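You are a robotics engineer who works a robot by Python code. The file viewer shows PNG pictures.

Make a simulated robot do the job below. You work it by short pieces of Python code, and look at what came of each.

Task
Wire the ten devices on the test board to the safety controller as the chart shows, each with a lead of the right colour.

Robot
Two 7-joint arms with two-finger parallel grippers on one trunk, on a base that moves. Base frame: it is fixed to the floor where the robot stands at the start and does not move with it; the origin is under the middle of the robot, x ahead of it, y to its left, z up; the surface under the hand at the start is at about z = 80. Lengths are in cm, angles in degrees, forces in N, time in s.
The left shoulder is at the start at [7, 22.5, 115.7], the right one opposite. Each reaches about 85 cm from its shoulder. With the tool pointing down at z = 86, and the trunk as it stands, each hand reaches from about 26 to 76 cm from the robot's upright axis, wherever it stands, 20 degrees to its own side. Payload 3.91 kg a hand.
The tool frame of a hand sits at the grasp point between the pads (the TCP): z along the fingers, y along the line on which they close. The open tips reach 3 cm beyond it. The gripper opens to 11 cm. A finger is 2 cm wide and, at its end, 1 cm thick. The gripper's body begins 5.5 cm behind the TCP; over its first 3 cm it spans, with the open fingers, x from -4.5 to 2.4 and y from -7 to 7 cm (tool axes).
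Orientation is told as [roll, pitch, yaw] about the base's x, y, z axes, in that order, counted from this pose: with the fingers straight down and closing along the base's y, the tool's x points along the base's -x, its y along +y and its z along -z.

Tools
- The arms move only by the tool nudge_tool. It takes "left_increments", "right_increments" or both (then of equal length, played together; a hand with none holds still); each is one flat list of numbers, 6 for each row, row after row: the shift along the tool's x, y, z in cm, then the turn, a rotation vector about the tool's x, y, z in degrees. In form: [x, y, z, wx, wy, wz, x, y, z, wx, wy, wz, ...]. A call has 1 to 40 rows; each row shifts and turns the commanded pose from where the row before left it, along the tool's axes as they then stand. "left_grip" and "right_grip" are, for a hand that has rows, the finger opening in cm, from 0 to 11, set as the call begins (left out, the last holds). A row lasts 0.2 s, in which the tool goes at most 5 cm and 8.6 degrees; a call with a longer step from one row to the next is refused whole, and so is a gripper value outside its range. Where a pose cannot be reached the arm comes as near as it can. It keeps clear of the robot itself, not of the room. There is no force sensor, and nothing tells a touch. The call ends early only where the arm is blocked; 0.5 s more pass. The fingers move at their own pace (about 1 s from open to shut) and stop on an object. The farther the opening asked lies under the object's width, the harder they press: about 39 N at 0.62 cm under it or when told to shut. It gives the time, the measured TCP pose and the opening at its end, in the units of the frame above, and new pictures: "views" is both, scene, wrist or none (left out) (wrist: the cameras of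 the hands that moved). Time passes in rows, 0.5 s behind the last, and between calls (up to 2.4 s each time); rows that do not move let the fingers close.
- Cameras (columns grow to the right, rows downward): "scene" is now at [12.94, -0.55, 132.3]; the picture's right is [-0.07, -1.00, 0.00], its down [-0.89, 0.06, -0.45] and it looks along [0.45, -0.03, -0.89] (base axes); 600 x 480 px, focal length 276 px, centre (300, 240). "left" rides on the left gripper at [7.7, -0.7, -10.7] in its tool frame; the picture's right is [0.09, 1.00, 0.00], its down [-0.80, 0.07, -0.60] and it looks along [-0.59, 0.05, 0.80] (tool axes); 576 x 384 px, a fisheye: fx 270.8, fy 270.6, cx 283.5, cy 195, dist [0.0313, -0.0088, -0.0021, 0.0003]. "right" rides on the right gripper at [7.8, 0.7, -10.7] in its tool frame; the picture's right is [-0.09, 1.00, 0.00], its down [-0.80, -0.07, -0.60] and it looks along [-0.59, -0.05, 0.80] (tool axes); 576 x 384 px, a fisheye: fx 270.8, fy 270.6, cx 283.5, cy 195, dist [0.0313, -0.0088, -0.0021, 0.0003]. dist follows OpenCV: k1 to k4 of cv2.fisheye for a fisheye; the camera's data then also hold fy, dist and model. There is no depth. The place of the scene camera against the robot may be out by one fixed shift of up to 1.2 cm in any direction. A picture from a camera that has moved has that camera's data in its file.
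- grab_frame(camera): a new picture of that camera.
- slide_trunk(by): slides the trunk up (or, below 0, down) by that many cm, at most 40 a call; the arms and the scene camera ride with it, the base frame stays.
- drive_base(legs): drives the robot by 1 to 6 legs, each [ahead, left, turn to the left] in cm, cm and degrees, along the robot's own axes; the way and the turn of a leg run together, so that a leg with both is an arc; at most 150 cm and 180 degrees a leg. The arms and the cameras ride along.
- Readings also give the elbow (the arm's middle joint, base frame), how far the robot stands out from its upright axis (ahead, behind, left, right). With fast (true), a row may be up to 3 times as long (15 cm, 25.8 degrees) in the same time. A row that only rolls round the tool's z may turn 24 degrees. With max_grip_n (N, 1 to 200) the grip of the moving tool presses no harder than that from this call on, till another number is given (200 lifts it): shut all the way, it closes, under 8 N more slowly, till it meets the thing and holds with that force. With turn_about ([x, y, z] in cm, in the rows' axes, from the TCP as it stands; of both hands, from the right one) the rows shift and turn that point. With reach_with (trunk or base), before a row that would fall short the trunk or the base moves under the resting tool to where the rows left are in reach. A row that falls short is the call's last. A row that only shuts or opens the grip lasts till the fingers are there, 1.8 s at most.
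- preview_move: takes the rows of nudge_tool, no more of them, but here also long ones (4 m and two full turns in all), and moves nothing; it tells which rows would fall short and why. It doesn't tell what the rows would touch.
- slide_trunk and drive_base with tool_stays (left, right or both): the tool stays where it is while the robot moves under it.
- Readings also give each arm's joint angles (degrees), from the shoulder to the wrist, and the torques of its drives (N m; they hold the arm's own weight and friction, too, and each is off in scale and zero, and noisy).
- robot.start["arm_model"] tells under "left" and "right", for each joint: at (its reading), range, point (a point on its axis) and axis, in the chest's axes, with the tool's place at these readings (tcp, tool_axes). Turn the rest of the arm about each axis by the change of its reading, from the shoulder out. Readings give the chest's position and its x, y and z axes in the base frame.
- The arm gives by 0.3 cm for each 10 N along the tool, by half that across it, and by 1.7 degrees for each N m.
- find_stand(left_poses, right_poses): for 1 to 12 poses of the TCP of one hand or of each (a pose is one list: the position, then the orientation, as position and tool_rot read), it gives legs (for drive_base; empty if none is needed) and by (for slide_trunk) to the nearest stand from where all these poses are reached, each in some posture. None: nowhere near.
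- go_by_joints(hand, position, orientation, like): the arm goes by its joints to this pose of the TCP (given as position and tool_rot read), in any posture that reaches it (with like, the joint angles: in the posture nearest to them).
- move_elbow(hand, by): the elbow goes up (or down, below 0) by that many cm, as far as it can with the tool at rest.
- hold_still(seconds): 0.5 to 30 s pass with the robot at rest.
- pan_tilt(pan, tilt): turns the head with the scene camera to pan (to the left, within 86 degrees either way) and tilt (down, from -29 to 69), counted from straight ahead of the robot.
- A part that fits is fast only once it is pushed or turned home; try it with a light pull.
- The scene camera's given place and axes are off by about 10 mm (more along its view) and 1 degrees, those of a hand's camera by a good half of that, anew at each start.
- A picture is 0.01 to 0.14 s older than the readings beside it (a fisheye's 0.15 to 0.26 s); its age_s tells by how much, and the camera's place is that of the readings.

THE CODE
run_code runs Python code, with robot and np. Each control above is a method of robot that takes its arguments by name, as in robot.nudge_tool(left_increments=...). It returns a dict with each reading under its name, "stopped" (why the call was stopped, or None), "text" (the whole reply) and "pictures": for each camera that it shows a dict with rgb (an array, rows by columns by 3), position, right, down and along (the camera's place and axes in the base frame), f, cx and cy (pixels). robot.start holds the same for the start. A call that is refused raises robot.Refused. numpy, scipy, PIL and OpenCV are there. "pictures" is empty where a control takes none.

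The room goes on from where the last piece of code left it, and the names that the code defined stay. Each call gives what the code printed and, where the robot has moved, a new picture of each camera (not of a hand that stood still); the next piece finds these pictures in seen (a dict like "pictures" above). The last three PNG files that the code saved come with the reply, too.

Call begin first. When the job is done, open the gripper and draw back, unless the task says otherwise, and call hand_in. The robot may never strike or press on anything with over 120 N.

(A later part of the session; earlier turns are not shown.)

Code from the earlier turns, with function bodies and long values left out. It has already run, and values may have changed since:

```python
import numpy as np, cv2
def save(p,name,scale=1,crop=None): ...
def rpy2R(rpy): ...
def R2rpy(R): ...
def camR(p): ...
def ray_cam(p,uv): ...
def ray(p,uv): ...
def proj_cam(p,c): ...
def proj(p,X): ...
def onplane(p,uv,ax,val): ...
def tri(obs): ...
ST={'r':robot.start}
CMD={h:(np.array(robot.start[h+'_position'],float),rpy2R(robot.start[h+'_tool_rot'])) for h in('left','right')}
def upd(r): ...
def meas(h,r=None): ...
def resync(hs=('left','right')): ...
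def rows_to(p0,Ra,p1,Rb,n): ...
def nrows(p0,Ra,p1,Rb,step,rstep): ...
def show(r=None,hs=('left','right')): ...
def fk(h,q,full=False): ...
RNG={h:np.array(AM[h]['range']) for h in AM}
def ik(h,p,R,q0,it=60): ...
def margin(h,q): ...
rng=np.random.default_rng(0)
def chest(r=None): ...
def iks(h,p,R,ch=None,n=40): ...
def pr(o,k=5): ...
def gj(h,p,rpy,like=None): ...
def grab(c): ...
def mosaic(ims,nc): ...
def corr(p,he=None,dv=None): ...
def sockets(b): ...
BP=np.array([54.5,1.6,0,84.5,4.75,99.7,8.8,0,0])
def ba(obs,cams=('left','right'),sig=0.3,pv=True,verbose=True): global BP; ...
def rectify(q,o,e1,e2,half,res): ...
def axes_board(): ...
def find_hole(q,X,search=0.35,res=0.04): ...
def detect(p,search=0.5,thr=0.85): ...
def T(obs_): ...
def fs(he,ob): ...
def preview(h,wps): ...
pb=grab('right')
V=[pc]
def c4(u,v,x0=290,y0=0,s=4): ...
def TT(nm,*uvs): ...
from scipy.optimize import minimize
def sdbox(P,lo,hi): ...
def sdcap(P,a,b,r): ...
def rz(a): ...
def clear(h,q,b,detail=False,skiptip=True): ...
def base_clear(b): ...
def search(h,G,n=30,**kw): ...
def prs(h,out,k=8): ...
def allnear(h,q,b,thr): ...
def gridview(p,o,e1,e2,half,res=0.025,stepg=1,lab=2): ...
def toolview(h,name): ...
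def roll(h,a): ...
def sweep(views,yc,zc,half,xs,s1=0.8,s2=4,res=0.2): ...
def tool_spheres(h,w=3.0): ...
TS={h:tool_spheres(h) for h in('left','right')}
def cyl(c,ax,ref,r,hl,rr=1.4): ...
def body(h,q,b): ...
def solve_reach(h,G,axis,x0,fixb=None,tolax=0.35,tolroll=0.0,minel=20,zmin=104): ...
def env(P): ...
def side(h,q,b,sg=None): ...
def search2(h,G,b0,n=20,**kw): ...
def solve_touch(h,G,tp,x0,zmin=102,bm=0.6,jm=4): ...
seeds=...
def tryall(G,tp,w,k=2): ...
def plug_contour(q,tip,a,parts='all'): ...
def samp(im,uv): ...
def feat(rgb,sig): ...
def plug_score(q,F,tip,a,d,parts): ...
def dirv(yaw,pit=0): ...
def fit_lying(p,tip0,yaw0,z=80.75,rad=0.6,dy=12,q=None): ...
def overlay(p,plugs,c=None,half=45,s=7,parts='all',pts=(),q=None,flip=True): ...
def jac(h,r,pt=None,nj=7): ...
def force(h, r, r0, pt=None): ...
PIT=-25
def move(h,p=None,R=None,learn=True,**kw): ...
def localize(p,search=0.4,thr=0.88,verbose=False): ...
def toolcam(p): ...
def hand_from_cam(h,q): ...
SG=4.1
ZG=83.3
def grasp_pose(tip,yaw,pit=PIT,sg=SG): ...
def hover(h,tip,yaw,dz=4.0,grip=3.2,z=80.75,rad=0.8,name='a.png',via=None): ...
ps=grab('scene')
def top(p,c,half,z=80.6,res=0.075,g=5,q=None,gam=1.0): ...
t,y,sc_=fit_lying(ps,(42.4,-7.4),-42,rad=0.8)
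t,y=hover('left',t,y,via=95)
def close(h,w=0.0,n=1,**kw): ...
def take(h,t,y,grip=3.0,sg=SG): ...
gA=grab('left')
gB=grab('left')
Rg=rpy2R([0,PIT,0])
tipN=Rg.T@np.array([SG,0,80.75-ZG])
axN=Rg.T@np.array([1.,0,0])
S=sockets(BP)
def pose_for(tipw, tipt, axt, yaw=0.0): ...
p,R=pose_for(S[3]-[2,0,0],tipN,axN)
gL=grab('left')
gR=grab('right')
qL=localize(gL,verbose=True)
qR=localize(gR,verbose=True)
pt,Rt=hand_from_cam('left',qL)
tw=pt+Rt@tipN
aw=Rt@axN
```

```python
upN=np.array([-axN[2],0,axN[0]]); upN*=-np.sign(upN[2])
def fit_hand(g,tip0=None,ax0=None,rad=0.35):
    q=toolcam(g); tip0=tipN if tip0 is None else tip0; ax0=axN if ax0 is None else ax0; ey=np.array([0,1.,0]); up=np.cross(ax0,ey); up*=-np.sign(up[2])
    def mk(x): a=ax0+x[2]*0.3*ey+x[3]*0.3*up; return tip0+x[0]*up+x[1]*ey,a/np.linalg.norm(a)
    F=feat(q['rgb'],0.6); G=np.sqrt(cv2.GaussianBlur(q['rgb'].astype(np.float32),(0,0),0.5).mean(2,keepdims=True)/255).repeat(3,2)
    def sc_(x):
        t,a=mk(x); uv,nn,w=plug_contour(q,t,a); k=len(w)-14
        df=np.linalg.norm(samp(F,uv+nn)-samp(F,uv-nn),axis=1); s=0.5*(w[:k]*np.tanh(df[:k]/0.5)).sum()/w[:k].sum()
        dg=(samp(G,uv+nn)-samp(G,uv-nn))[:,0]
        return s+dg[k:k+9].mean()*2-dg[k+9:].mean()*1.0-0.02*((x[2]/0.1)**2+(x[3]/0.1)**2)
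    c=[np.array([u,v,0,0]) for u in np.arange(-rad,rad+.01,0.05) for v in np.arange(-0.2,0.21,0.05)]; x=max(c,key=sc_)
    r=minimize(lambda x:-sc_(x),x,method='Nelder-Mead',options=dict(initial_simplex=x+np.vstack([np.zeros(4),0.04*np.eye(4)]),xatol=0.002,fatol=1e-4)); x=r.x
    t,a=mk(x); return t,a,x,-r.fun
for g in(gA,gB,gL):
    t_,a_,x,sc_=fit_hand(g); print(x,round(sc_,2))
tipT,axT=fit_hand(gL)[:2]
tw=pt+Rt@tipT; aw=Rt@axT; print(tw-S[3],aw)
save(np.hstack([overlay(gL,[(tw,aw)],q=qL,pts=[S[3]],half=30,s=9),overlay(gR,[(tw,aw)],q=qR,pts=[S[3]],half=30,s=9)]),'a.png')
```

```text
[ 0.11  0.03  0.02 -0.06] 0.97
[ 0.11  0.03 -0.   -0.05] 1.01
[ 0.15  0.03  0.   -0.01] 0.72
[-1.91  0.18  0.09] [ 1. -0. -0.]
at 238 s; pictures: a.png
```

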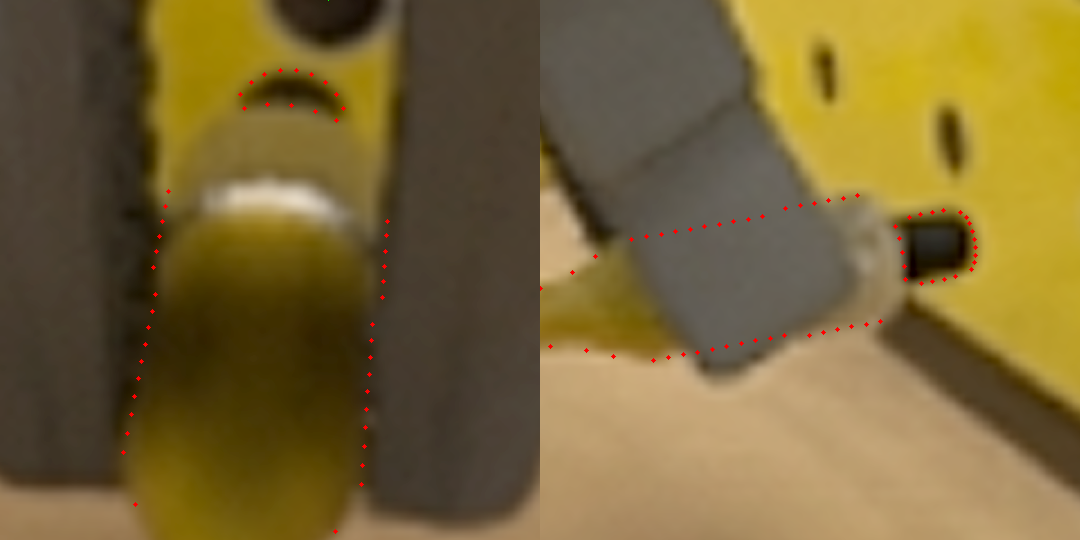

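```python
def rel(h,d,step=0.5,**kw): return move(h,CMD[h][0]+np.array(d,float),None,learn=False,step=step,quiet=True,**kw)
def tiperr(h,j,tipT):
    g=grab(h); q=localize(g); pt,Rt=hand_from_cam(h,q); return pt+Rt@tipT-sockets(BP)[j],g,q
def servo(h,j,tipT,gap,tol=0.04,n=4):
    for i in range(n):
        e,g,q=tiperr(h,j,tipT); print('  err',e,'n',g['n']); d=np.array([-gap,0,0])-e
        if np.abs(d[1:]).max()<tol and abs(d[0])<0.3: break
        if i<n-1: rel(h,d,pad=1)
    return e,g,q
tipT,axT=tipN+0.13*upN+[0,0.03,0],axN
servo('left',3,tipT,1.3); e,g,q=servo('left',3,tipT,0.3)
r0=ST['r']; x=e[0]
for i in range(14):
    r=rel('left',[0.15,0,0]); x+=0.15; F=force('left',r,r0,tipT); e,g,q=tiperr('left',3,tipT); print('cmd %.2f'%x,e,F.round(1))
    if F[0]<-15: break
gR=grab('right'); qR=localize(gR); save(np.hstack([overlay(g,[],c=proj(q,S[3]),q=q,pts=[S[3]],half=30,s=9),overlay(gR,[],c=proj(qR,S[3]),q=qR,pts=[S[3]],half=30,s=9)]),'a.png')
```

```text
err [-1.91  0.18  0.08] n 6
  err [-1.32 -0.1   0.08] n 5
  err [-1.26 -0.04 -0.04] n 5
  err [-1.26 -0.04 -0.04] n 5
  err [-0.36  0.09  0.04] n 5
  err [-0.3  -0.02  0.02] n 6
cmd -0.15 [-0.26 -0.    0.1 ] [-1.5  0.7  2.4]
cmd 0.00 [-0.03  0.03  0.07] [-1.5  0.4  1.8]
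cmd 0.15 [-0.07 -0.02  0.05] [-2.2  0.8  3. ]
cmd 0.30 [0.02 0.02 0.03] [-0.8  1.1  0.3]
cmd 0.45 [ 0.2   0.01 -0.02] [-1.9  1.1 -1.5]
cmd 0.60 [ 0.26  0.01 -0.03] [-2.6  1.5 -1.8]
cmd 0.75 [ 0.45  0.01 -0.03] [-3.2  1.2 -1.8]
cmd 0.90 [ 0.52  0.02 -0.03] [-4.2  1.  -2.1]
cmd 1.05 [ 0.58  0.01 -0.03] [-5.7  1.2 -1.9]
cmd 1.20 [ 0.64  0.01 -0.03] [-7.1  1.4 -1.9]
cmd 1.35 [ 0.68  0.01 -0.03] [-7.8  1.7 -2.2]
cmd 1.50 [ 0.85  0.01 -0.03] [-6.1  1.6 -2.5]
cmd 1.65 [ 1.12  0.01 -0.03] [-8.3  1.2 -0.5]
cmd 1.80 [ 1.12  0.01 -0.04] [-11.2   1.8  -0.4]
at 249 s; pictures: scene, left, a.png
```

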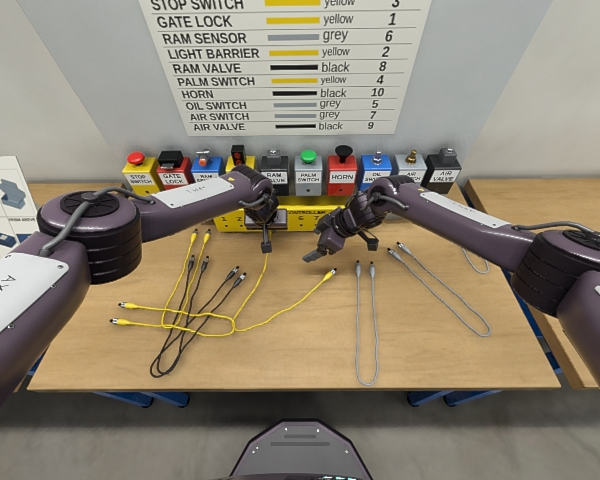

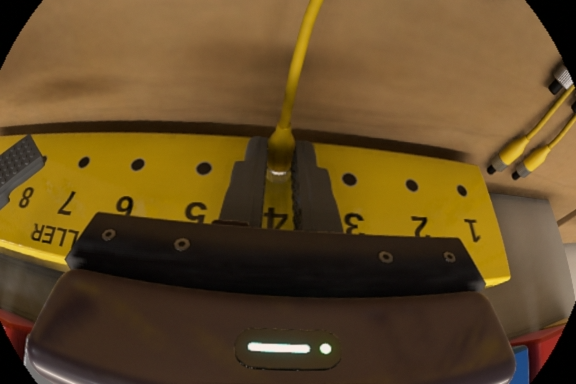

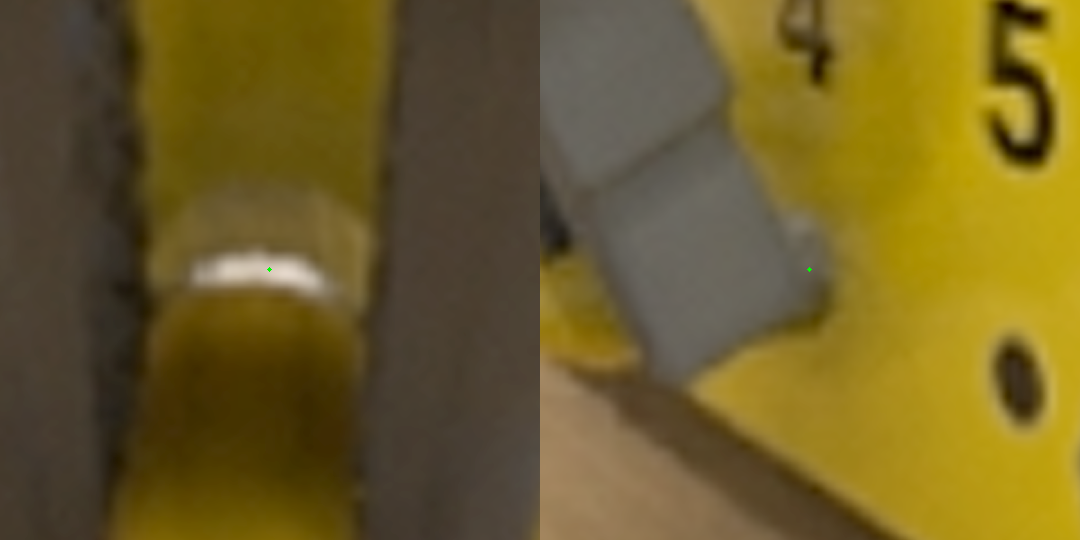

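```python
for d in [0.2,0.15,-0.3,-0.3,-0.3,-0.2,-0.15,-0.15,-0.15]:
    r=rel('left',[d,0,0]); x+=d; F=force('left',r,r0,tipT); e,g,q=tiperr('left',3,tipT); print('cmd %.2f'%x,e,F.round(1))
    if F[0]>3: break
r=rel('left',[1.6-x,0,0]); print(force('left',r,r0,tipT).round(1)); r=rel('left',[-0.45,0,0])
close('left',3.0); rel('left',[-1,0,3],step=1.5); move('left',[40,14,96],[0,PIT,0],pad=1)
gR=grab('right'); qR=localize(gR); ex_=np.array([1.,0,0]); save(overlay(gR,[(S[3]+1.1*ex_,ex_)],q=qR,half=50,s=7),'a.png')
```

```text
cmd 2.00 [ 1.12  0.01 -0.04] [-11.1   1.6  -4.5]
cmd 2.15 [ 1.12  0.01 -0.05] [-14.    2.2  -4.2]
cmd 1.85 [ 1.13  0.   -0.05] [-10.6   0.7  -4.3]
cmd 1.55 [ 1.12  0.   -0.05] [-7.8  0.9 -3.1]
cmd 1.25 [ 1.13  0.01 -0.04] [-3.3  0.4 -2.7]
cmd 1.05 [ 1.13  0.   -0.04] [-0.3  0.7 -2.7]
cmd 0.90 [ 1.13  0.01 -0.03] [ 2.9 -0.1 -2.7]
cmd 0.75 [ 1.12  0.01 -0.03] [ 5.5  0.2 -1.9]
[-4.2  1.  -2.6]
at 257 s; pictures: scene, left, a.png
```

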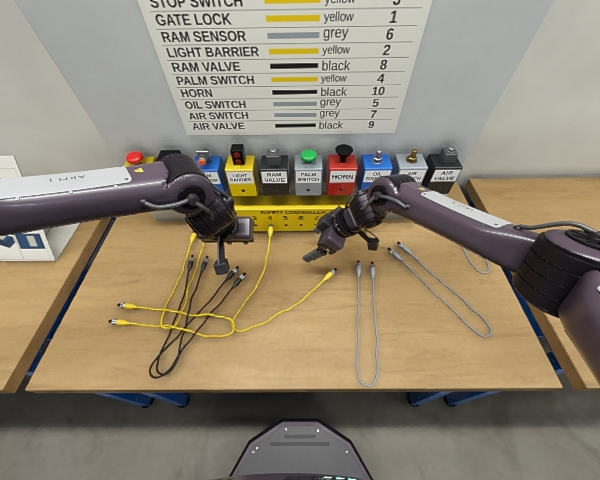

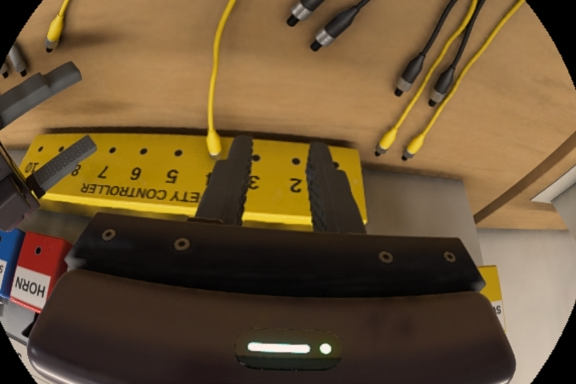

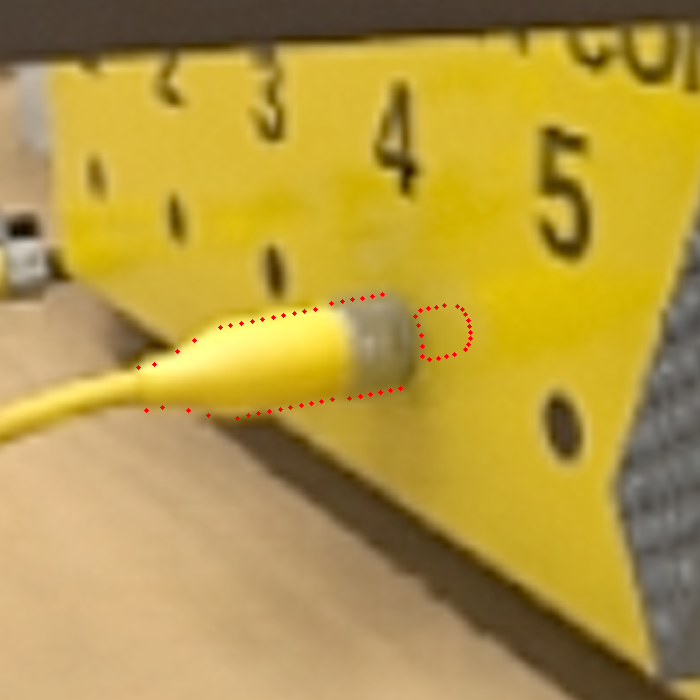

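```python
DONE={3:'yellow'}
def basepose(): return np.array(ST['r']['robot x, y, heading'])
def goto(x=None,y=None,hd=None,tol=0.35,stays=None,n=3):
    kw={'tool_stays':stays} if stays else {}
    for i in range(n):
        b=basepose(); legs=[]
        dh=0 if hd is None else hd-b[2]
        d=np.array([0 if x is None else x-b[0],0 if y is None else y-b[1],0])
        if abs(dh)>0.5: legs.append([0,0,float(dh)])
        else: dh=0
        if np.linalg.norm(d)>tol: dl=rz(b[2]+dh).T@d; legs.append([float(dl[0]),float(dl[1]),0])
        if not legs: break
        r=upd(robot.drive_base(legs=legs,**kw)); resync()
        odd=[l for l in r['text'].split('\n') if ':' not in l[:32] or 'bump' in l or 'short' in l]
        if r['stopped'] or odd: print('drive',r['stopped'],odd); break
    print('base',basepose())
def trunk(z,stays=None):
    kw={'tool_stays':stays} if stays else {}
    r=upd(robot.slide_trunk(by=float(z-ST['r']['chest position'][2]),**kw)); resync()
    if r['stopped']: print(r['stopped'])
move('right',[38,-20,98],[0,-30,50],grip=2); move('right',[30,-38,108],[0,-25,15]); move('left',[26,30,110],[0,-20,-10],grip=2)
goto(-8,-24,0,tol=1,n=1); move('right',[46,-60,108],[0,-25,30]); show()
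goto(0,-24,20,tol=1,stays='right',n=1); show()
upd(robot.pan_tilt(pan=-45,tilt=50))
```

```text
base [ -7.43 -23.77   0.2 ]
left [34.88, 6.53, 109.95] [0.0, -19.9, -9.9] w 2.05 q [100.3, 81.8, -95.0, 128.3, -77.0, -7.6, 126.0]
right [46.09, -60.01, 108.05] [0.3, -24.8, 30.0] w 2.01 q [65.4, 72.5, -60.1, 96.3, -72.3, -2.5, 80.2]
base [ -0.55 -23.91  19.7 ]
left [29.46, 18.75, 110.18] [0.0, -20.0, 9.7] w 2.05 q [100.1, 81.7, -95.2, 128.0, -76.7, -7.8, 125.9]
right [46.05, -59.96, 108.11] [0.2, -25.0, 29.7] w 2.01 q [62.1, 125.2, -77.3, 124.5, -47.2, 9.8, 85.8]
at 274 s; pictures: scene, right, left
```

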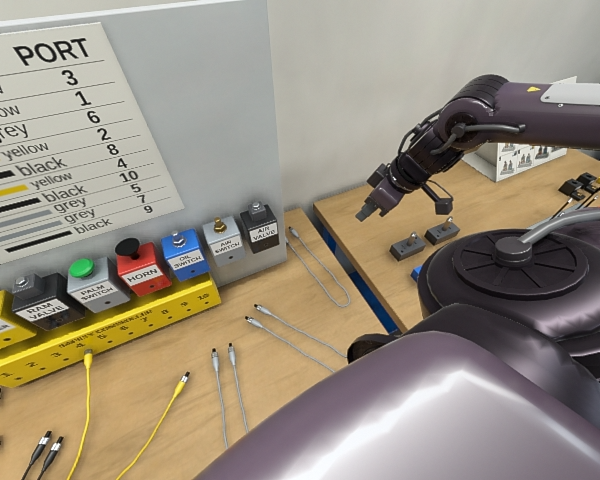

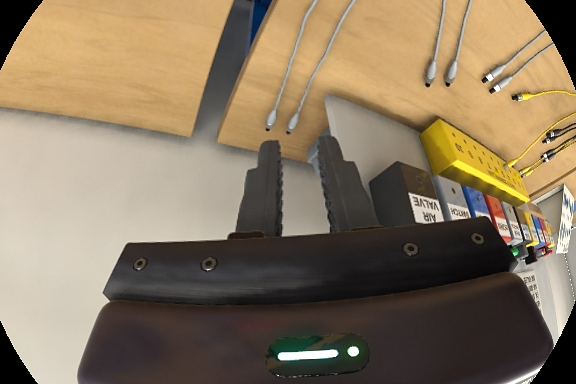

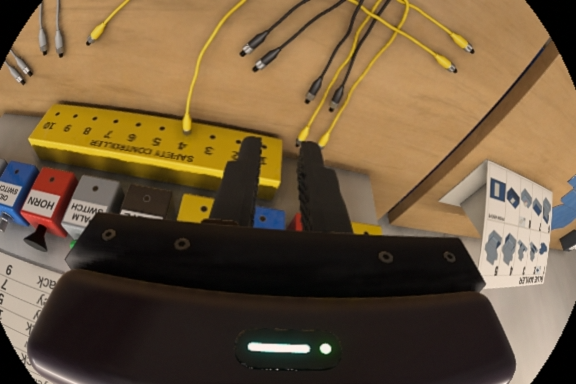

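```python
move('right',[60,-58,104],[0,-40,15]); move('right',[74,-56,100],[0,-50,10],grip=0.5); move('right',[76.5,-56,100],step=1); r0=move('right',[77,-56,100],step=0.5)
for i in range(16):
    r=rel('right',[0.2,0,0]); F=force('right',r,r0); pt,Rt=meas('right'); xf=max((pt+Rt@np.array([-1,yy,3]))[0] for yy in(-1,1)); print(round(xf,2),F.round(1))
    if F[0]<-4: break
rel('right',[-4,0,0],step=2)
W=[]
for p_,o in [([70,-54,100],[0,-35,70]),([71,-52,92],[0,-42,85]),([72,-52,110],[0,-35,90]),([71,-53,122],[0,-40,90]),([69,-53,110],[0,-35,50])]:
    move('right',p_,o,pad=2); W.append(grab('right')); print(ST['r']['right_joint angles'])
save(mosaic([w['rgb'] for w in W],3),'a.png')
```

```text
80.14 [-2.8 -0.6  2. ]
80.38 [-2.5 -0.3  1.7]
80.56 [-1.1 -0.5  1. ]
80.78 [-3.3 -0.7  2.3]
81.03 [-0.7 -0.3 -0. ]
81.04 [-5.  -1.   0.6]
[82.1, 65.4, -100.8, 50.2, -54.9, 39.5, 33.9]
[65.6, 40.2, -119.5, 9.4, -21.3, 77.7, 43.2]
[105.2, 47.6, -142.7, 35.6, -53.2, 73.0, 25.9]
STOPPED None ['right hand out of reach, approached as far as the arm can: row 2 (row 2: joint 3 at its end (1 is at the shoulder); short by 0.5 cm and 0.0 degrees)']
Traceback (most recent call last):
  File "code57", line 9, in <module>
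    move('right',p_,o,pad=2); W.append(grab('right')); print(ST['r']['right_joint angles'])
    ~~~~^^^^^^^^^^^^^^^^^^^^
  File "code49", line 4, in move
    prev=ST['r'][h+'_position']; r=_move(h,p,R,**kw)
                                   ~~~~~^^^^^^^^^^^^
  File "code9", line 14, in move
    print('STOPPED',r['stopped'],odd); resync([h]); raise RuntimeError('move stopped')
                                                    ^^^^^^^^^^^^^^^^^^^^^^^^^^^^^^^^^^
RuntimeError: move stopped
at 292 s; pictures: scene, right
```

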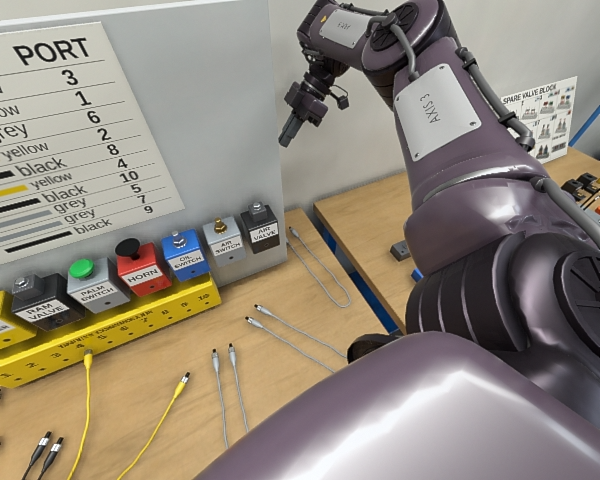

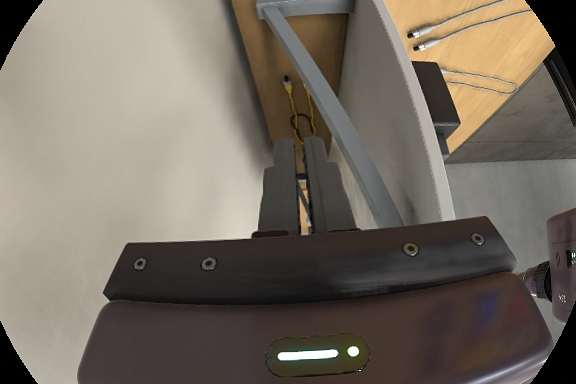

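```python
W.append(grab('right'))
move('right',[69,-54,108],[0,-35,55],pad=2); W.append(grab('right'))
move('right',[70,-56,100],[0,-45,25]); move('right',[76.5,-53,94],[0,-50,5]); r0=move('right',[77,-53,94],step=0.5)
for i in range(16):
    r=rel('right',[0.2,0,0]); F=force('right',r,r0); pt,Rt=meas('right'); xf=max((pt+Rt@np.array([-1,yy,3]))[0] for yy in(-1,1)); print(round(xf,2),F.round(1))
    if F[0]<-8: break
rel('right',[-6,-2,3],step=2); show()
def drawseg(im,q,a,b,s,col=(255,0,0),off=(0,0)):
    X=np.linspace(a,b,40); c=(X-q['position'])@camR(q); uv=(proj(q,X)-off)*s+(s-1)/2
    for u,cc in zip(uv,c):
        if cc[2]>0 and abs(u).max()<5000: cv2.circle(im,(int(round(u[0])),int(round(u[1]))),1,col,-1)
def brace_edges(b):
    x0,sl,hw,y0,hy=b; out=[]
    for dx in(-hw,hw):
        for dy in(-hy,hy): out.append((np.array([x0+dx,y0+dy,82.6]),np.array([x0+dx-sl*36,y0+dy,118.6])))
    return out
BR=[74.2,0.33,0.8,-39,0.8]
def vis(p,s=3,crop=(200,0,500,250),BR=BR):
    q=corr(p); x0,y0,x1,y1=crop; im=cv2.resize(np.ascontiguousarray(p['rgb'][y0:y1,x0:x1]),None,fx=s,fy=s,interpolation=cv2.INTER_CUBIC)
    for (a,b),col in zip(brace_edges(BR),[(255,0,0),(0,255,0),(0,0,255),(255,255,0)]): drawseg(im,q,a,b,s,col,(x0,y0))
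    for x in(59.8,61.2): drawseg(im,q,[x,-45.1,80],[x,-45.1,130],s,(255,0,255),(x0,y0))
    return im
save(mosaic([vis(w) for w in W[:4]],2),'a.png')
```

```text
80.23 [-2.3 -0.4  2. ]
80.5 [-3.7 -0.6  2.9]
80.55 [-1.7 -0.5  1.4]
80.87 [-1.8 -0.4  1.3]
80.98 [ 1.3  0.2 -1.3]
80.99 [-8.8 -0.6  3.8]
left [29.46, 18.83, 109.96] [0.0, -19.9, 9.8] w 2.05 q [100.0, 81.8, -95.3, 128.1, -76.6, -7.9, 125.9]
right [72.11, -54.98, 97.13] [-0.2, -50.1, 5.4] w 0.41 q [71.7, 78.8, -104.5, 85.4, -8.8, -16.8, 103.0]
at 303 s; pictures: scene, right, a.png
```

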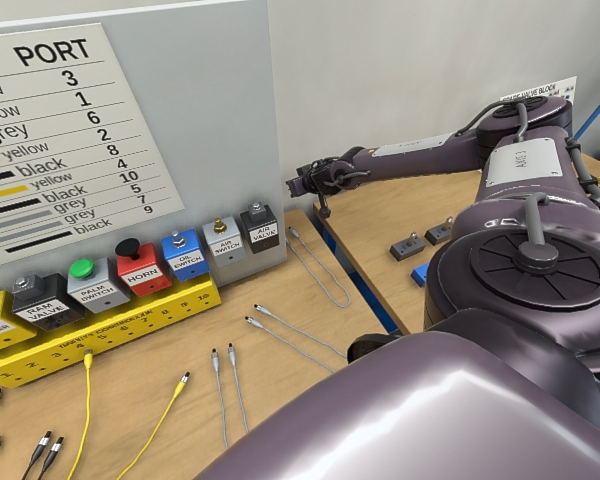

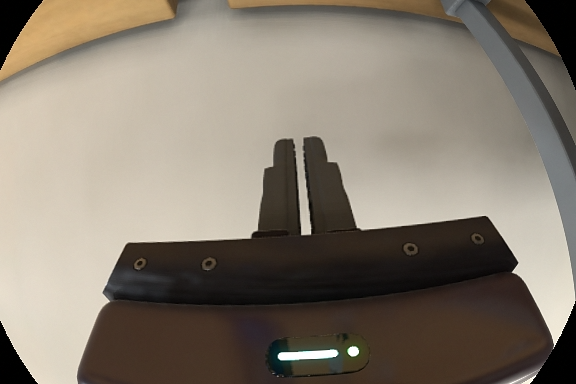

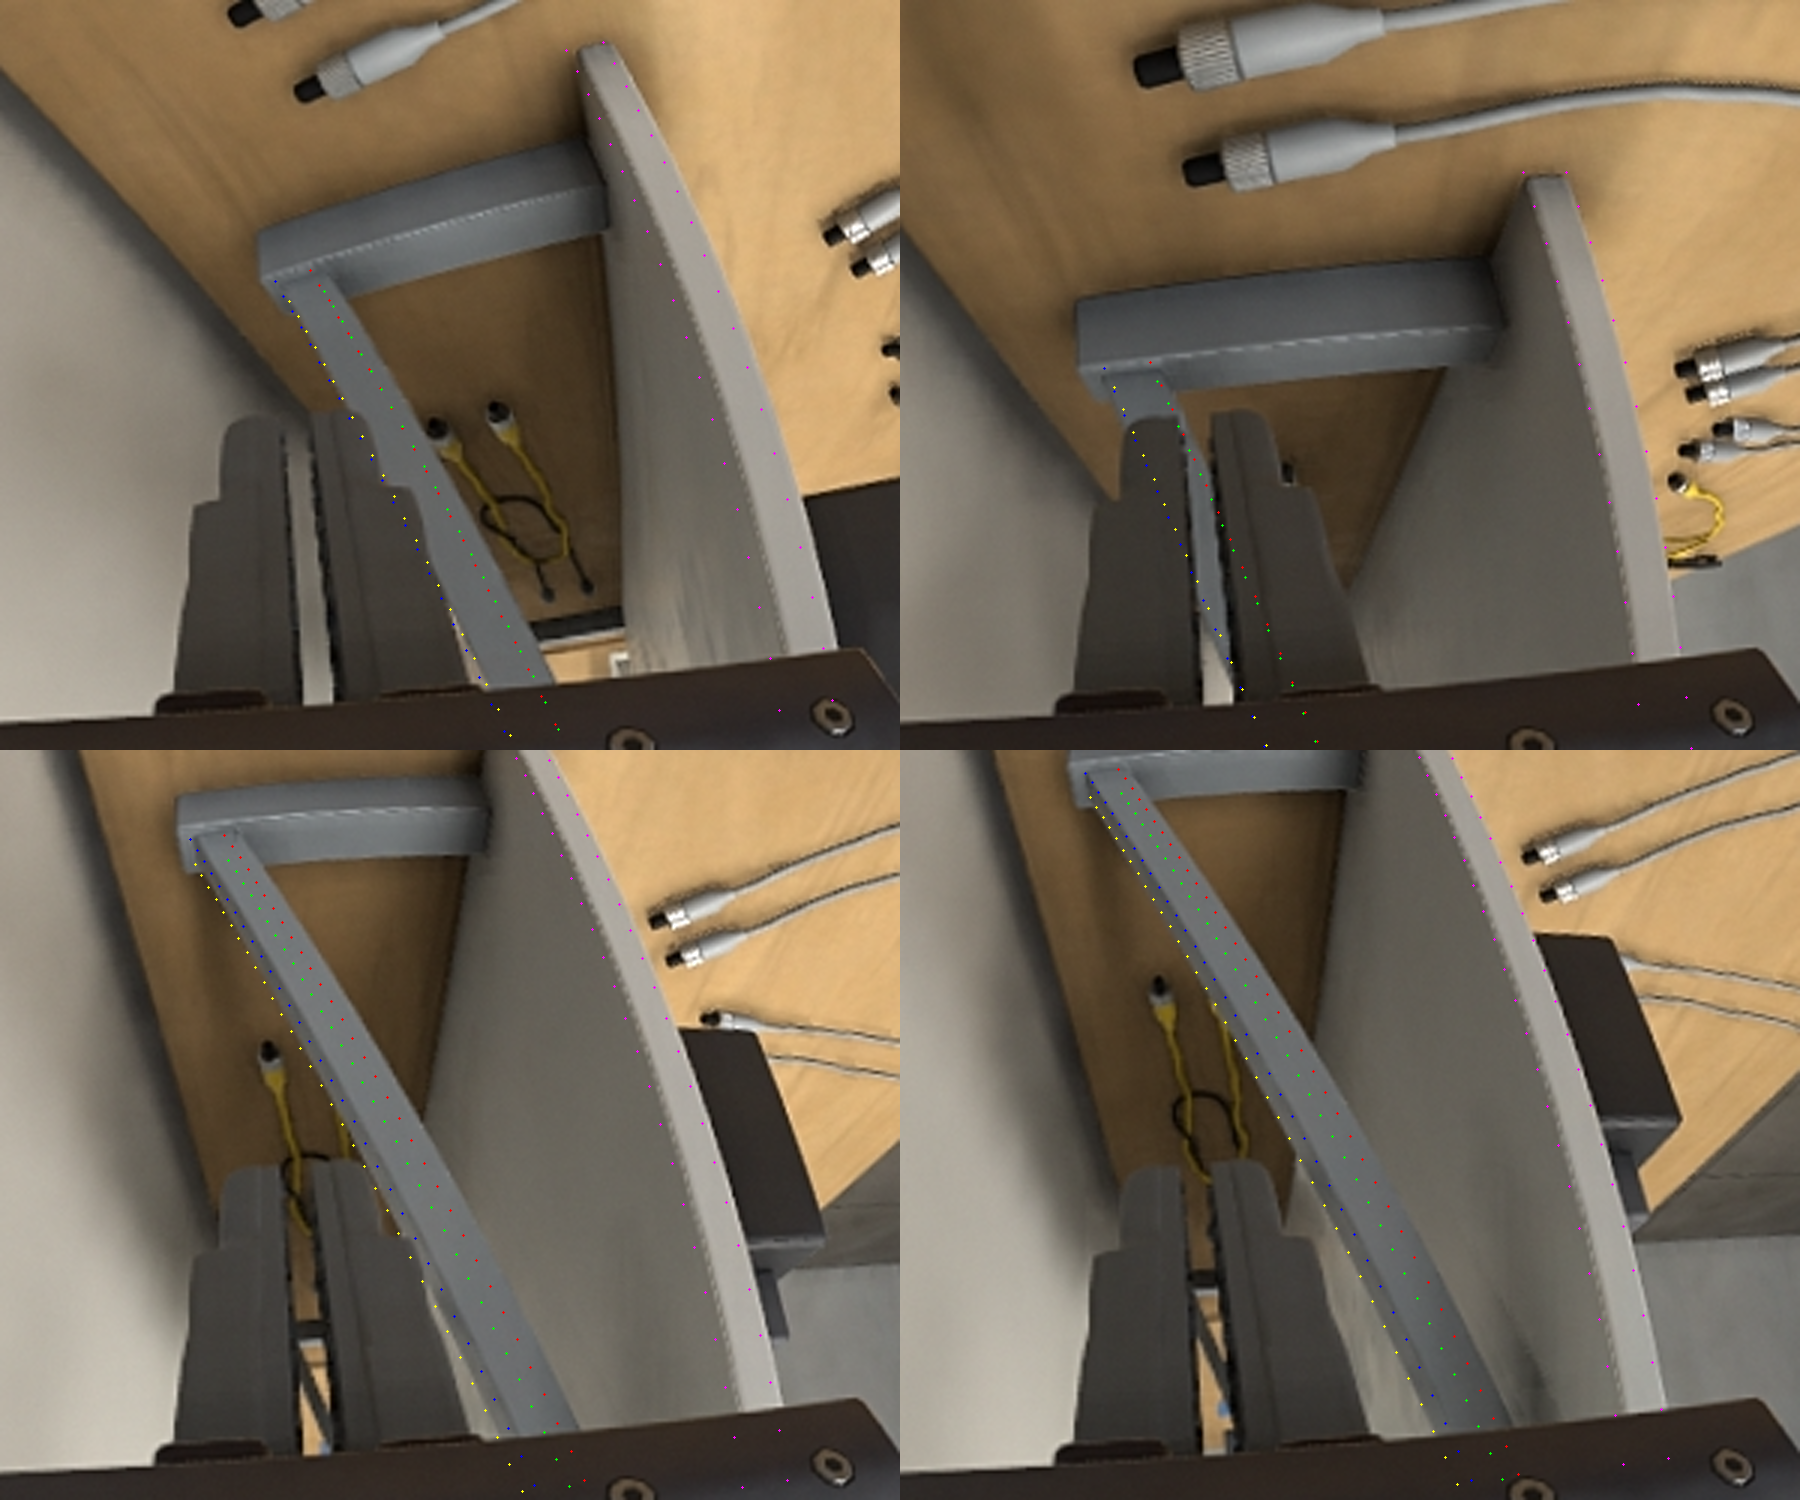

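```python
W.append(grab('right'))
def sil(q,edges,n=60):
    U=np.array([proj(q,np.linspace(a,b,n)) for a,b in edges]); c=U.mean(0); t=np.gradient(c,axis=0); nn=np.stack([-t[:,1],t[:,0]],1); nn/=np.linalg.norm(nn,axis=1,keepdims=True)
    d=((U-c)*nn).sum(-1); i=np.arange(n); uv=np.vstack([U[d.argmax(0),i],U[d.argmin(0),i]]); return uv,np.vstack([nn,nn])
def okmask(uv): return (uv[:,1]>3)&(uv[:,1]<210)&(uv[:,0]>60)&(uv[:,0]<560)&~((uv[:,1]>132)&(uv[:,0]>255)&(uv[:,0]<362))
def fit_edges(views,mk,x0,steps):
    Fs=[feat(p['rgb'],0.9) for p in views]; Q=[corr(p) for p in views]; M=[okmask(sil(q,mk(x0))[0]) for q in Q]
    def f(x):
        s=0
        for q,F,m in zip(Q,Fs,M):
            if m.sum()==0: continue
            uv,nn=sil(q,mk(x)); df=np.linalg.norm(samp(F,uv+1.3*nn)-samp(F,uv-1.3*nn),axis=1); s+=np.tanh(df[m]/0.25).sum()
        return -s
    best=None
    for k in range(6):
        xs=np.array(x0)+rng.normal(size=len(x0))*np.array(steps)*(k>0)
        r=minimize(f,xs,method='Nelder-Mead',options=dict(initial_simplex=xs+np.vstack([np.zeros(len(x0)),np.diag(steps)]),xatol=0.003,fatol=0.01)); print(r.x.round(3).tolist(),round(r.fun,1))
        if best is None or r.fun<best.fun: best=r
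    return best.x
BR=fit_edges(W+V+[pb],brace_edges,[73.9,0.33,0.85,-39,0.85],[0.12,0.004,0.08,0.15,0.1])
def board_edges(x): return [(np.array([xx,x[2],80.5]),np.array([xx,x[2],125.])) for xx in x[:2]]
BE=fit_edges([W[0],W[1],W[2],W[3],W[4]],board_edges,[59.7,60.95,-45.1],[0.08,0.08,0.1])
save(np.hstack([vis(W[3],BR=BR),vis(W[5],crop=(276,0,576,250),BR=BR)]),'a.png')
```

```text
[73.898, 0.327, 1.073, -38.967, 0.809] -330.7
[73.899, 0.327, 1.075, -38.966, 0.806] -330.7
[73.9, 0.327, 1.075, -38.964, 0.806] -330.7
[73.9, 0.327, 1.074, -38.965, 0.806] -330.7
[73.899, 0.327, 1.074, -38.967, 0.806] -330.7
[73.9, 0.327, 1.074, -38.965, 0.808] -330.7
[59.524, 60.884, -45.001] -163.7
[59.524, 60.884, -45.005] -163.7
[59.524, 60.883, -45.002] -163.7
[59.523, 60.882, -44.999] -163.7
[59.522, 60.883, -45.0] -163.7
[59.524, 60.883, -45.002] -163.7
at 303 s; pictures: a.png
```

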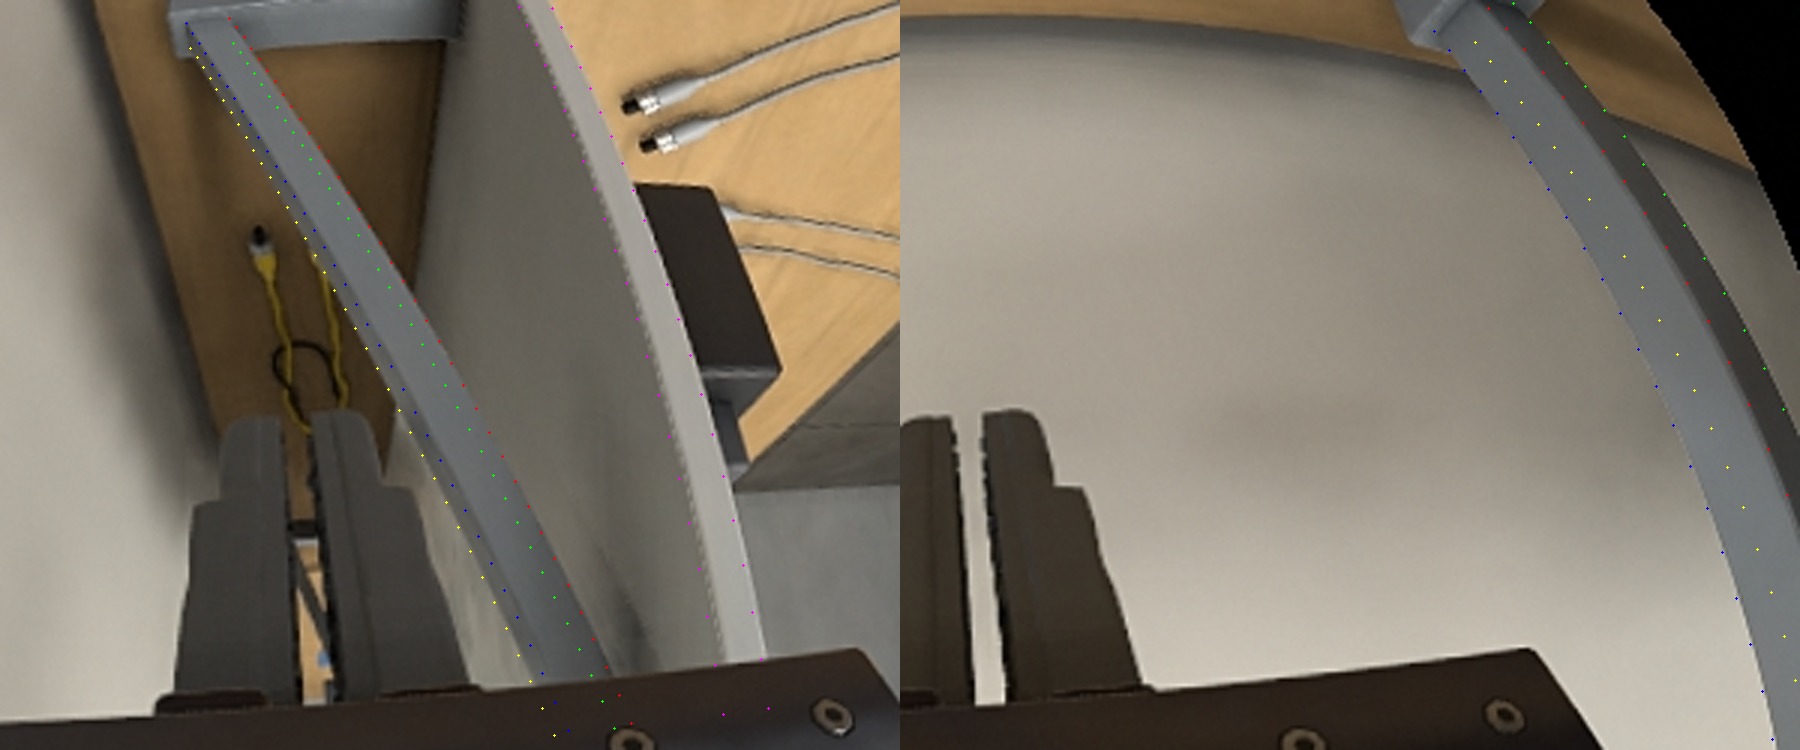

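```python
WALL=81.0
_u=np.array([-0.327,0,1]);_u/=np.linalg.norm(_u); RB=np.array([[_u[2],0,-_u[0]],[0,1,0],_u])
def sdbrace(P,y): return sdbox((P-[73.9,y,82.6])@RB.T,[-1.02,-0.82,-2],[1.02,0.82,43])
YL=2*0.70+38.96
def env(P):
    return dict(board=sdbox(P,[59.6,-45.0,70],[60.9,46.4,142.5]),wall=WALL-P[:,0],
      table=sdbox(P,[9.7,-59,70],[79.7,60,80]),dev=sdbox(P,[53.5,-41.7,96],[60,43,113]),
      footR=sdbox(P,[60,-40.5,70],[75.7,-37.4,82.6]),footL=sdbox(P,[60,YL-1.55,70],[75.7,YL+1.55,82.6]),
      braceR=sdbrace(P,-38.96),braceL=sdbrace(P,YL),
      benchR=sdbox(P,[9,-200,60],[80,-63,81]),partsR=sdbox(P,[9,-200,60],[53,-69,89]),benchL=sdbox(P,[9,63,70],[80,200,86]),cardL=sdbox(P,[45,69,80],[75,110,118]))
ims=[]
for g in (W[2],W[3],V[0],V[1]):
    t,y,sc_=fit_lying(g,(72.6,-20.8),-90,rad=0.6); print(t,round(y),round(sc_,2)); ims.append(overlay(g,[(t,dirv(y))],half=22,s=8))
save(np.hstack(ims),'a.png')
def solve_touch(h,G,tp,x0,zmin=101.5,bm=0.6,jm=4,roll=None,fixb=None,axis=np.array([0,1.,0]),tolax=0.5):
    lo,hi=RNG[h].T
    def cons(x):
        q=x[:7]*10;b=x[7:11]*[1,1,10,1]; P_,rad,names,p,R=body(h,q,b); E=env(P_)
        tips=np.array([n in('tip','finger') for n in names]); E['table']=np.where(tips,9,E['table']); D=np.min([E[k] for k in E],0)-rad
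        c=np.r_[D-x[11],base_clear(b)-bm if fixb is None else [],side(h,q,b)-3.3-x[11],P_[tips,2]-rad[tips]-80.05]
        if roll is not None: c=np.r_[c,10*(roll-R[2,1]),10*(roll+R[2,1]),10*(tolax-R[:,1]@axis),10*(tolax+R[:,1]@axis)]
        return c
    def eq(x):
        q=x[:7]*10;b=x[7:11]*[1,1,10,1]; p,R=fk(h,q); Rb=rz(b[2]); p=Rb@(p+[0.4,0,0])+[b[0],b[1],b[3]]; R=Rb@R
        return p+R@tp-G
    bnds=[((l+jm)/10,(u-jm)/10) for l,u in zip(lo,hi)]+([(-30,15),(-120,120),(-12,12),(zmin,143)] if fixb is None else [(v,v) for v in np.array(fixb)/[1,1,10,1]])+[(-20,6)]
    s=minimize(lambda x:-x[11],x0,jac=lambda x:np.r_[np.zeros(11),-1],constraints=[dict(type='ineq',fun=cons),dict(type='eq',fun=eq)],bounds=bnds,method='SLSQP',options=dict(maxiter=150))
    return s.x,np.abs(eq(s.x)).max()<0.05 and cons(s.x).min()>-0.05
def tryall(G,tp,w,k=2,sd=None,**kw):
    TS['right']=tool_spheres('right',w); out=[]
    for s0 in sd or seeds:
        x,ok=solve_touch('right',np.array(G),np.array(tp),s0,**kw)
        if ok: out.append(x)
    out.sort(key=lambda x:-x[11]); print(G,tp,w); prs('right',out,k)
    if out: print('    ',allnear('right',out[0][:7]*10,out[0][7:11]*[1,1,10,1],out[0][11]+0.4))
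    TS['right']=tool_spheres('right',3.0); return out
oA=tryall([72.6,-20.3,80.8],[0,0,2.8],2.0,3,roll=0.35)
oB=tryall([72.6,-19.5,81.6],[0,-6.3,2.8],11,3)
oC=tryall([72.6,-19.5,81.6],[0,6.3,2.8],11,2)
```

```text
[ 72.67 -20.8   80.75] -86 0.52
[ 72.89 -20.66  80.75] -87 0.51
[ 72.69 -20.66  80.75] -87 0.5
[ 72.84 -20.97  80.75] -86 0.48
[72.6, -20.3, 80.8] [0, 0, 2.8] 2.0
-0.25 [  64.   54.  -49.   73.  -77.   24. -146.] [  8.4 -23.4  23.8 101.5] [ -0.  51. -83.] {'board-fore': -0.2, 'wall-body': 1.6, 'table-box': 3.1, 'dev-fore': 3.1, 'braceR-j5': -0.2}
-0.67 [ 73.  57. -61.  69. -78.  31.  29.] [  7.9 -23.6  26.6 101.5] [ -1. -50. 103.] {'board-fore': -0.7, 'wall-body': 0.7, 'table-cam': 1.9, 'dev-fore': 2.6, 'footR-cam': -0.7, 'braceR-cam': -0.7}
-0.85 [ 79.  50. -71.  69. -73.  32.  33.] [  9.1 -23.2  20.2 101.5] [ -1. -49. 102.] {'board-fore': -0.8, 'wall-body': 1.0, 'table-cam': 2.3, 'dev-fore': 2.4, 'footR-cam': -0.3, 'braceR-fore': -0.9}
     {'board-fore': -0.2, 'braceR-fore': -0.1, 'braceR-j5': -0.2, 'braceR-j6': -0.1}
[72.6, -19.5, 81.6] [0, -6.3, 2.8] 11
0.76 [ 59.  50. -41.  69. -70.  39. 132.] [  8.7 -23.3  22.4 101.5] [74.  8.  6.] {'board-fore': 0.8, 'wall-j6': 0.8, 'table-body': 4.5, 'dev-fore': 4.2, 'braceR-j6': 0.8}
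0.51 [  87.   47. -143.   57.   64.   46. -130.] [  8.4 -23.4  24.1 111.4] [80. 24. -0.] {'board-fore': 0.5, 'wall-box': 0.5, 'table-body': 3.0, 'dev-elbow': 3.7, 'footR-j5': 3.8, 'braceR-j56': 0.5}
0.46 [  97.   26. -143.   55.   73.   61. -168.] [ 11.3 -22.7   7.7 101.5] [ 74. -30.  28.] {'board-fore': 0.6, 'wall-j6': 0.5, 'table-body': 3.5, 'dev-fore': 4.0, 'footR-cam': 2.4, 'braceR-j56': 0.5}
     {'board-fore': 0.8, 'wall-j6': 0.8, 'braceR-j5': 1.0, 'braceR-j6': 0.8}
[72.6, -19.5, 81.6] [0, 6.3, 2.8] 11
0.46 [  80.   59.  -78.   69.  -70.   64. -117.] [  8.1 -23.5  25.8 101.5] [ -63.   46. -134.] {'board-fore': 0.5, 'wall-cam': 0.5, 'table-body': 3.5, 'dev-fore': 3.8, 'braceR-j5': 0.5}
0.44 [  98.   26. -143.   55.   72.   67.   -9.] [ 11.3 -22.7   7.9 101.5] [ -63.   46. -135.] {'board-fore': 0.6, 'wall-j6': 0.4, 'table-body': 3.5, 'dev-fore': 4.0, 'footR-j5': 3.3, 'braceR-j56': 0.4}
     {'board-fore': 0.5, 'wall-cam': 0.5, 'wall-j6': 0.5, 'braceR-flange': 0.5, 'braceR-fore': 0.5, 'braceR-j5': 0.5, 'braceR-j6': 0.5}
at 303 s; pictures: a.png
```

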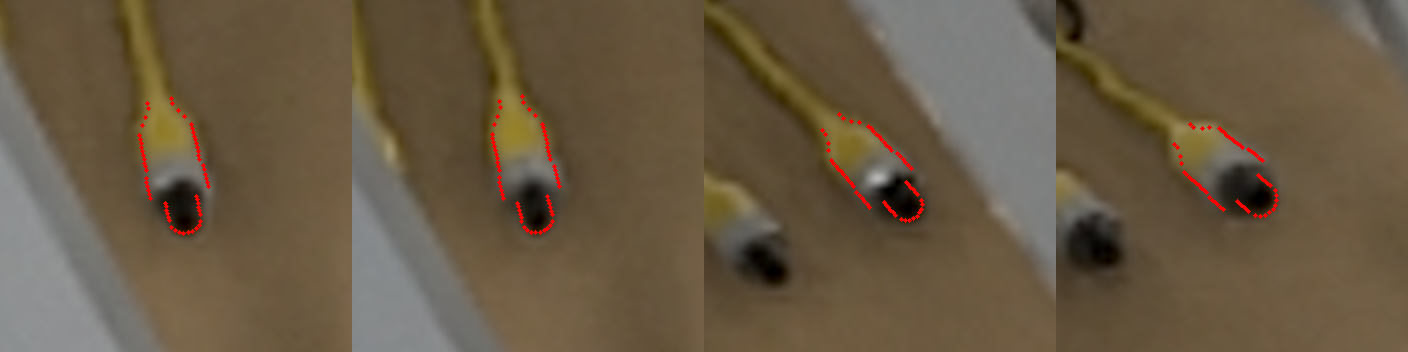

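```python
b0=oB[0][7:11]*[1,1,10,1]; print(b0)
sdP=[np.r_[6.4,5.4,-4.9,7.3,-7.7,2.4,-14.6,oB[0][7:11],0],np.r_[7.1,5.6,-6.8,6.3,-6.7,4.9,-15,oB[0][7:11],0],np.r_[7.3,5.7,-6.1,6.9,-7.8,3.1,2.9,oB[0][7:11],0]]
for y in(-20.3,-22,-23.5,-25,-27,-29): tryall([72.7,y,80.8],[-0.4,0,2.7],2.2,1,sd=sdP,roll=0.3,fixb=b0)
print()
s0=oB[0]
for y in(-19.2,-21,-22.5,-24,-26,-28):
    o=tryall([72.7,y,81.6],[0,-6.3,2.8],11,1,sd=[s0],fixb=b0); s0=o[0] if o else s0
```

```text
[  8.69 -23.34  22.36 101.5 ]
[72.7, -20.3, 80.8] [-0.4, 0, 2.7] 2.2
0.5 [  66.   50.  -52.   63.  -78.   35. -147.] [  8.7 -23.3  22.4 101.5] [-15.  60. -96.] {'board-fore': 0.5, 'wall-j6': 0.5, 'table-box': 1.6, 'dev-fore': 3.9, 'footR-flange': 4.0, 'braceR-j6': 0.5}
     {'board-fore': 0.5, 'wall-body': 0.6, 'wall-j6': 0.5, 'braceR-j6': 0.5}
[72.7, -22, 80.8] [-0.4, 0, 2.7] 2.2
0.75 [  70.   52.  -57.   65.  -79.   32. -147.] [  8.7 -23.3  22.4 101.5] [-11.  54. -92.] {'board-fore': 0.8, 'wall-j6': 0.8, 'table-box': 2.7, 'dev-fore': 4.1, 'footR-box': 3.9, 'braceR-j6': 0.8}
     {'board-fore': 0.8, 'wall-body': 0.8, 'wall-j6': 0.8, 'braceR-flange': 0.9, 'braceR-j6': 0.8}
[72.7, -23.5, 80.8] [-0.4, 0, 2.7] 2.2
0.86 [  75.   53.  -64.   66.  -80.   32. -146.] [  8.7 -23.3  22.4 101.5] [ -9.  49. -90.] {'board-fore': 0.9, 'wall-body': 0.9, 'table-box': 3.5, 'dev-fore': 4.2, 'footR-box': 3.5, 'braceR-flange': 0.9}
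     {'board-fore': 0.9, 'wall-body': 0.9, 'wall-j6': 0.9, 'braceR-flange': 0.9, 'braceR-j6': 1.0}
[72.7, -25, 80.8] [-0.4, 0, 2.7] 2.2
0.75 [  83.   54.  -74.   66.  -80.   34. -143.] [  8.7 -23.3  22.4 101.5] [-11.  44. -92.] {'board-fore': 0.8, 'wall-j6': 0.7, 'table-box': 4.2, 'dev-fore': 4.1, 'footR-box': 3.3, 'braceR-flange': 0.7}
     {'board-fore': 0.8, 'wall-body': 0.7, 'wall-j6': 0.7, 'braceR-flange': 0.7}
[72.7, -27, 80.8] [-0.4, 0, 2.7] 2.2
0.59 [  92.   54.  -86.   66.  -80.   37. -144.] [  8.7 -23.3  22.4 101.5] [-10.  39. -91.] {'board-fore': 0.6, 'wall-j6': 0.6, 'table-box': 5.0, 'dev-fore': 3.9, 'footR-box': 2.9, 'braceR-flange': 0.6}
     {'board-fore': 0.6, 'wall-body': 0.7, 'wall-j6': 0.6, 'braceR-box': 0.6, 'braceR-flange': 0.6}
[72.7, -29, 80.8] [-0.4, 0, 2.7] 2.2
0.07 [  98.   55.  -94.   70.  -80.   33. -151.] [  8.7 -23.3  22.4 101.5] [ -1.  33. -78.] {'board-fore': 0.1, 'wall-body': 1.1, 'dev-fore': 3.4, 'footR-box': 3.6, 'braceR-flange': 0.1}
     {'board-fore': 0.1, 'braceR-body': 0.1, 'braceR-box': 0.1, 'braceR-flange': 0.1}

[72.7, -19.2, 81.6] [0, -6.3, 2.8] 11
0.71 [ 59.  50. -41.  68. -71.  41. 125.] [  8.7 -23.3  22.4 101.5] [76.  3.  9.] {'board-fore': 0.7, 'wall-j6': 0.7, 'table-body': 4.4, 'dev-fore': 4.1, 'braceR-j6': 0.7}
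     {'board-fore': 0.7, 'wall-j6': 0.7, 'braceR-j5': 0.9, 'braceR-j6': 0.7}
[72.7, -21, 81.6] [0, -6.3, 2.8] 11
1.0 [ 63.  53. -45.  71. -68.  34. 148.] [  8.7 -23.3  22.4 101.5] [66. 18. -4.] {'board-fore': 1.0, 'wall-box': 1.0, 'dev-fore': 4.4, 'braceR-j5': 1.0}
     {'board-fore': 1.0, 'wall-box': 1.0, 'wall-j6': 1.0, 'braceR-j5': 1.0, 'braceR-j6': 1.0}
[72.7, -22.5, 81.6] [0, -6.3, 2.8] 11
1.21 [ 60.  49. -34.  68. -80.  26. 140.] [  8.7 -23.3  22.4 101.5] [63. 15. -3.] {'board-fore': 1.2, 'wall-j6': 1.2, 'dev-fore': 4.6, 'braceR-j6': 1.2}
     {'board-fore': 1.2, 'wall-box': 1.2, 'wall-j6': 1.2, 'braceR-j6': 1.2}
[72.7, -24, 81.6] [0, -6.3, 2.8] 11
1.39 [ 64.  52. -40.  69. -80.  26. 140.] [  8.7 -23.3  22.4 101.5] [59. 14. -4.] {'board-fore': 1.4, 'wall-j6': 1.4, 'dev-fore': 4.8, 'braceR-j6': 1.4}
     {'board-fore': 1.4, 'wall-box': 1.4, 'wall-j6': 1.4, 'braceR-flange': 1.7, 'braceR-j6': 1.4}
[72.7, -26, 81.6] [0, -6.3, 2.8] 11
1.58 [ 71.  54. -49.  70. -80.  27. 140.] [  8.7 -23.3  22.4 101.5] [54. 12. -4.] {'board-fore': 1.6, 'wall-j6': 1.6, 'dev-cam': 4.6, 'braceR-j6': 1.6}
     {'board-fore': 1.6, 'wall-box': 1.6, 'wall-j6': 1.6, 'braceR-flange': 1.6, 'braceR-j6': 1.6}
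[72.7, -28, 81.6] [0, -6.3, 2.8] 11
1.47 [ 76.  56. -56.  72. -80.  25. 148.] [  8.7 -23.3  22.4 101.5] [ 47.  14. -11.] {'board-fore': 1.5, 'wall-box': 1.5, 'dev-fore': 4.8, 'footR-finger': 4.5, 'braceR-body': 1.5}
     {'board-fore': 1.5, 'wall-box': 1.5, 'wall-j6': 1.9, 'braceR-body': 1.5, 'braceR-flange': 1.6, 'braceR-j6': 1.7}
at 303 s; pictures: none, as the robot has not moved
```

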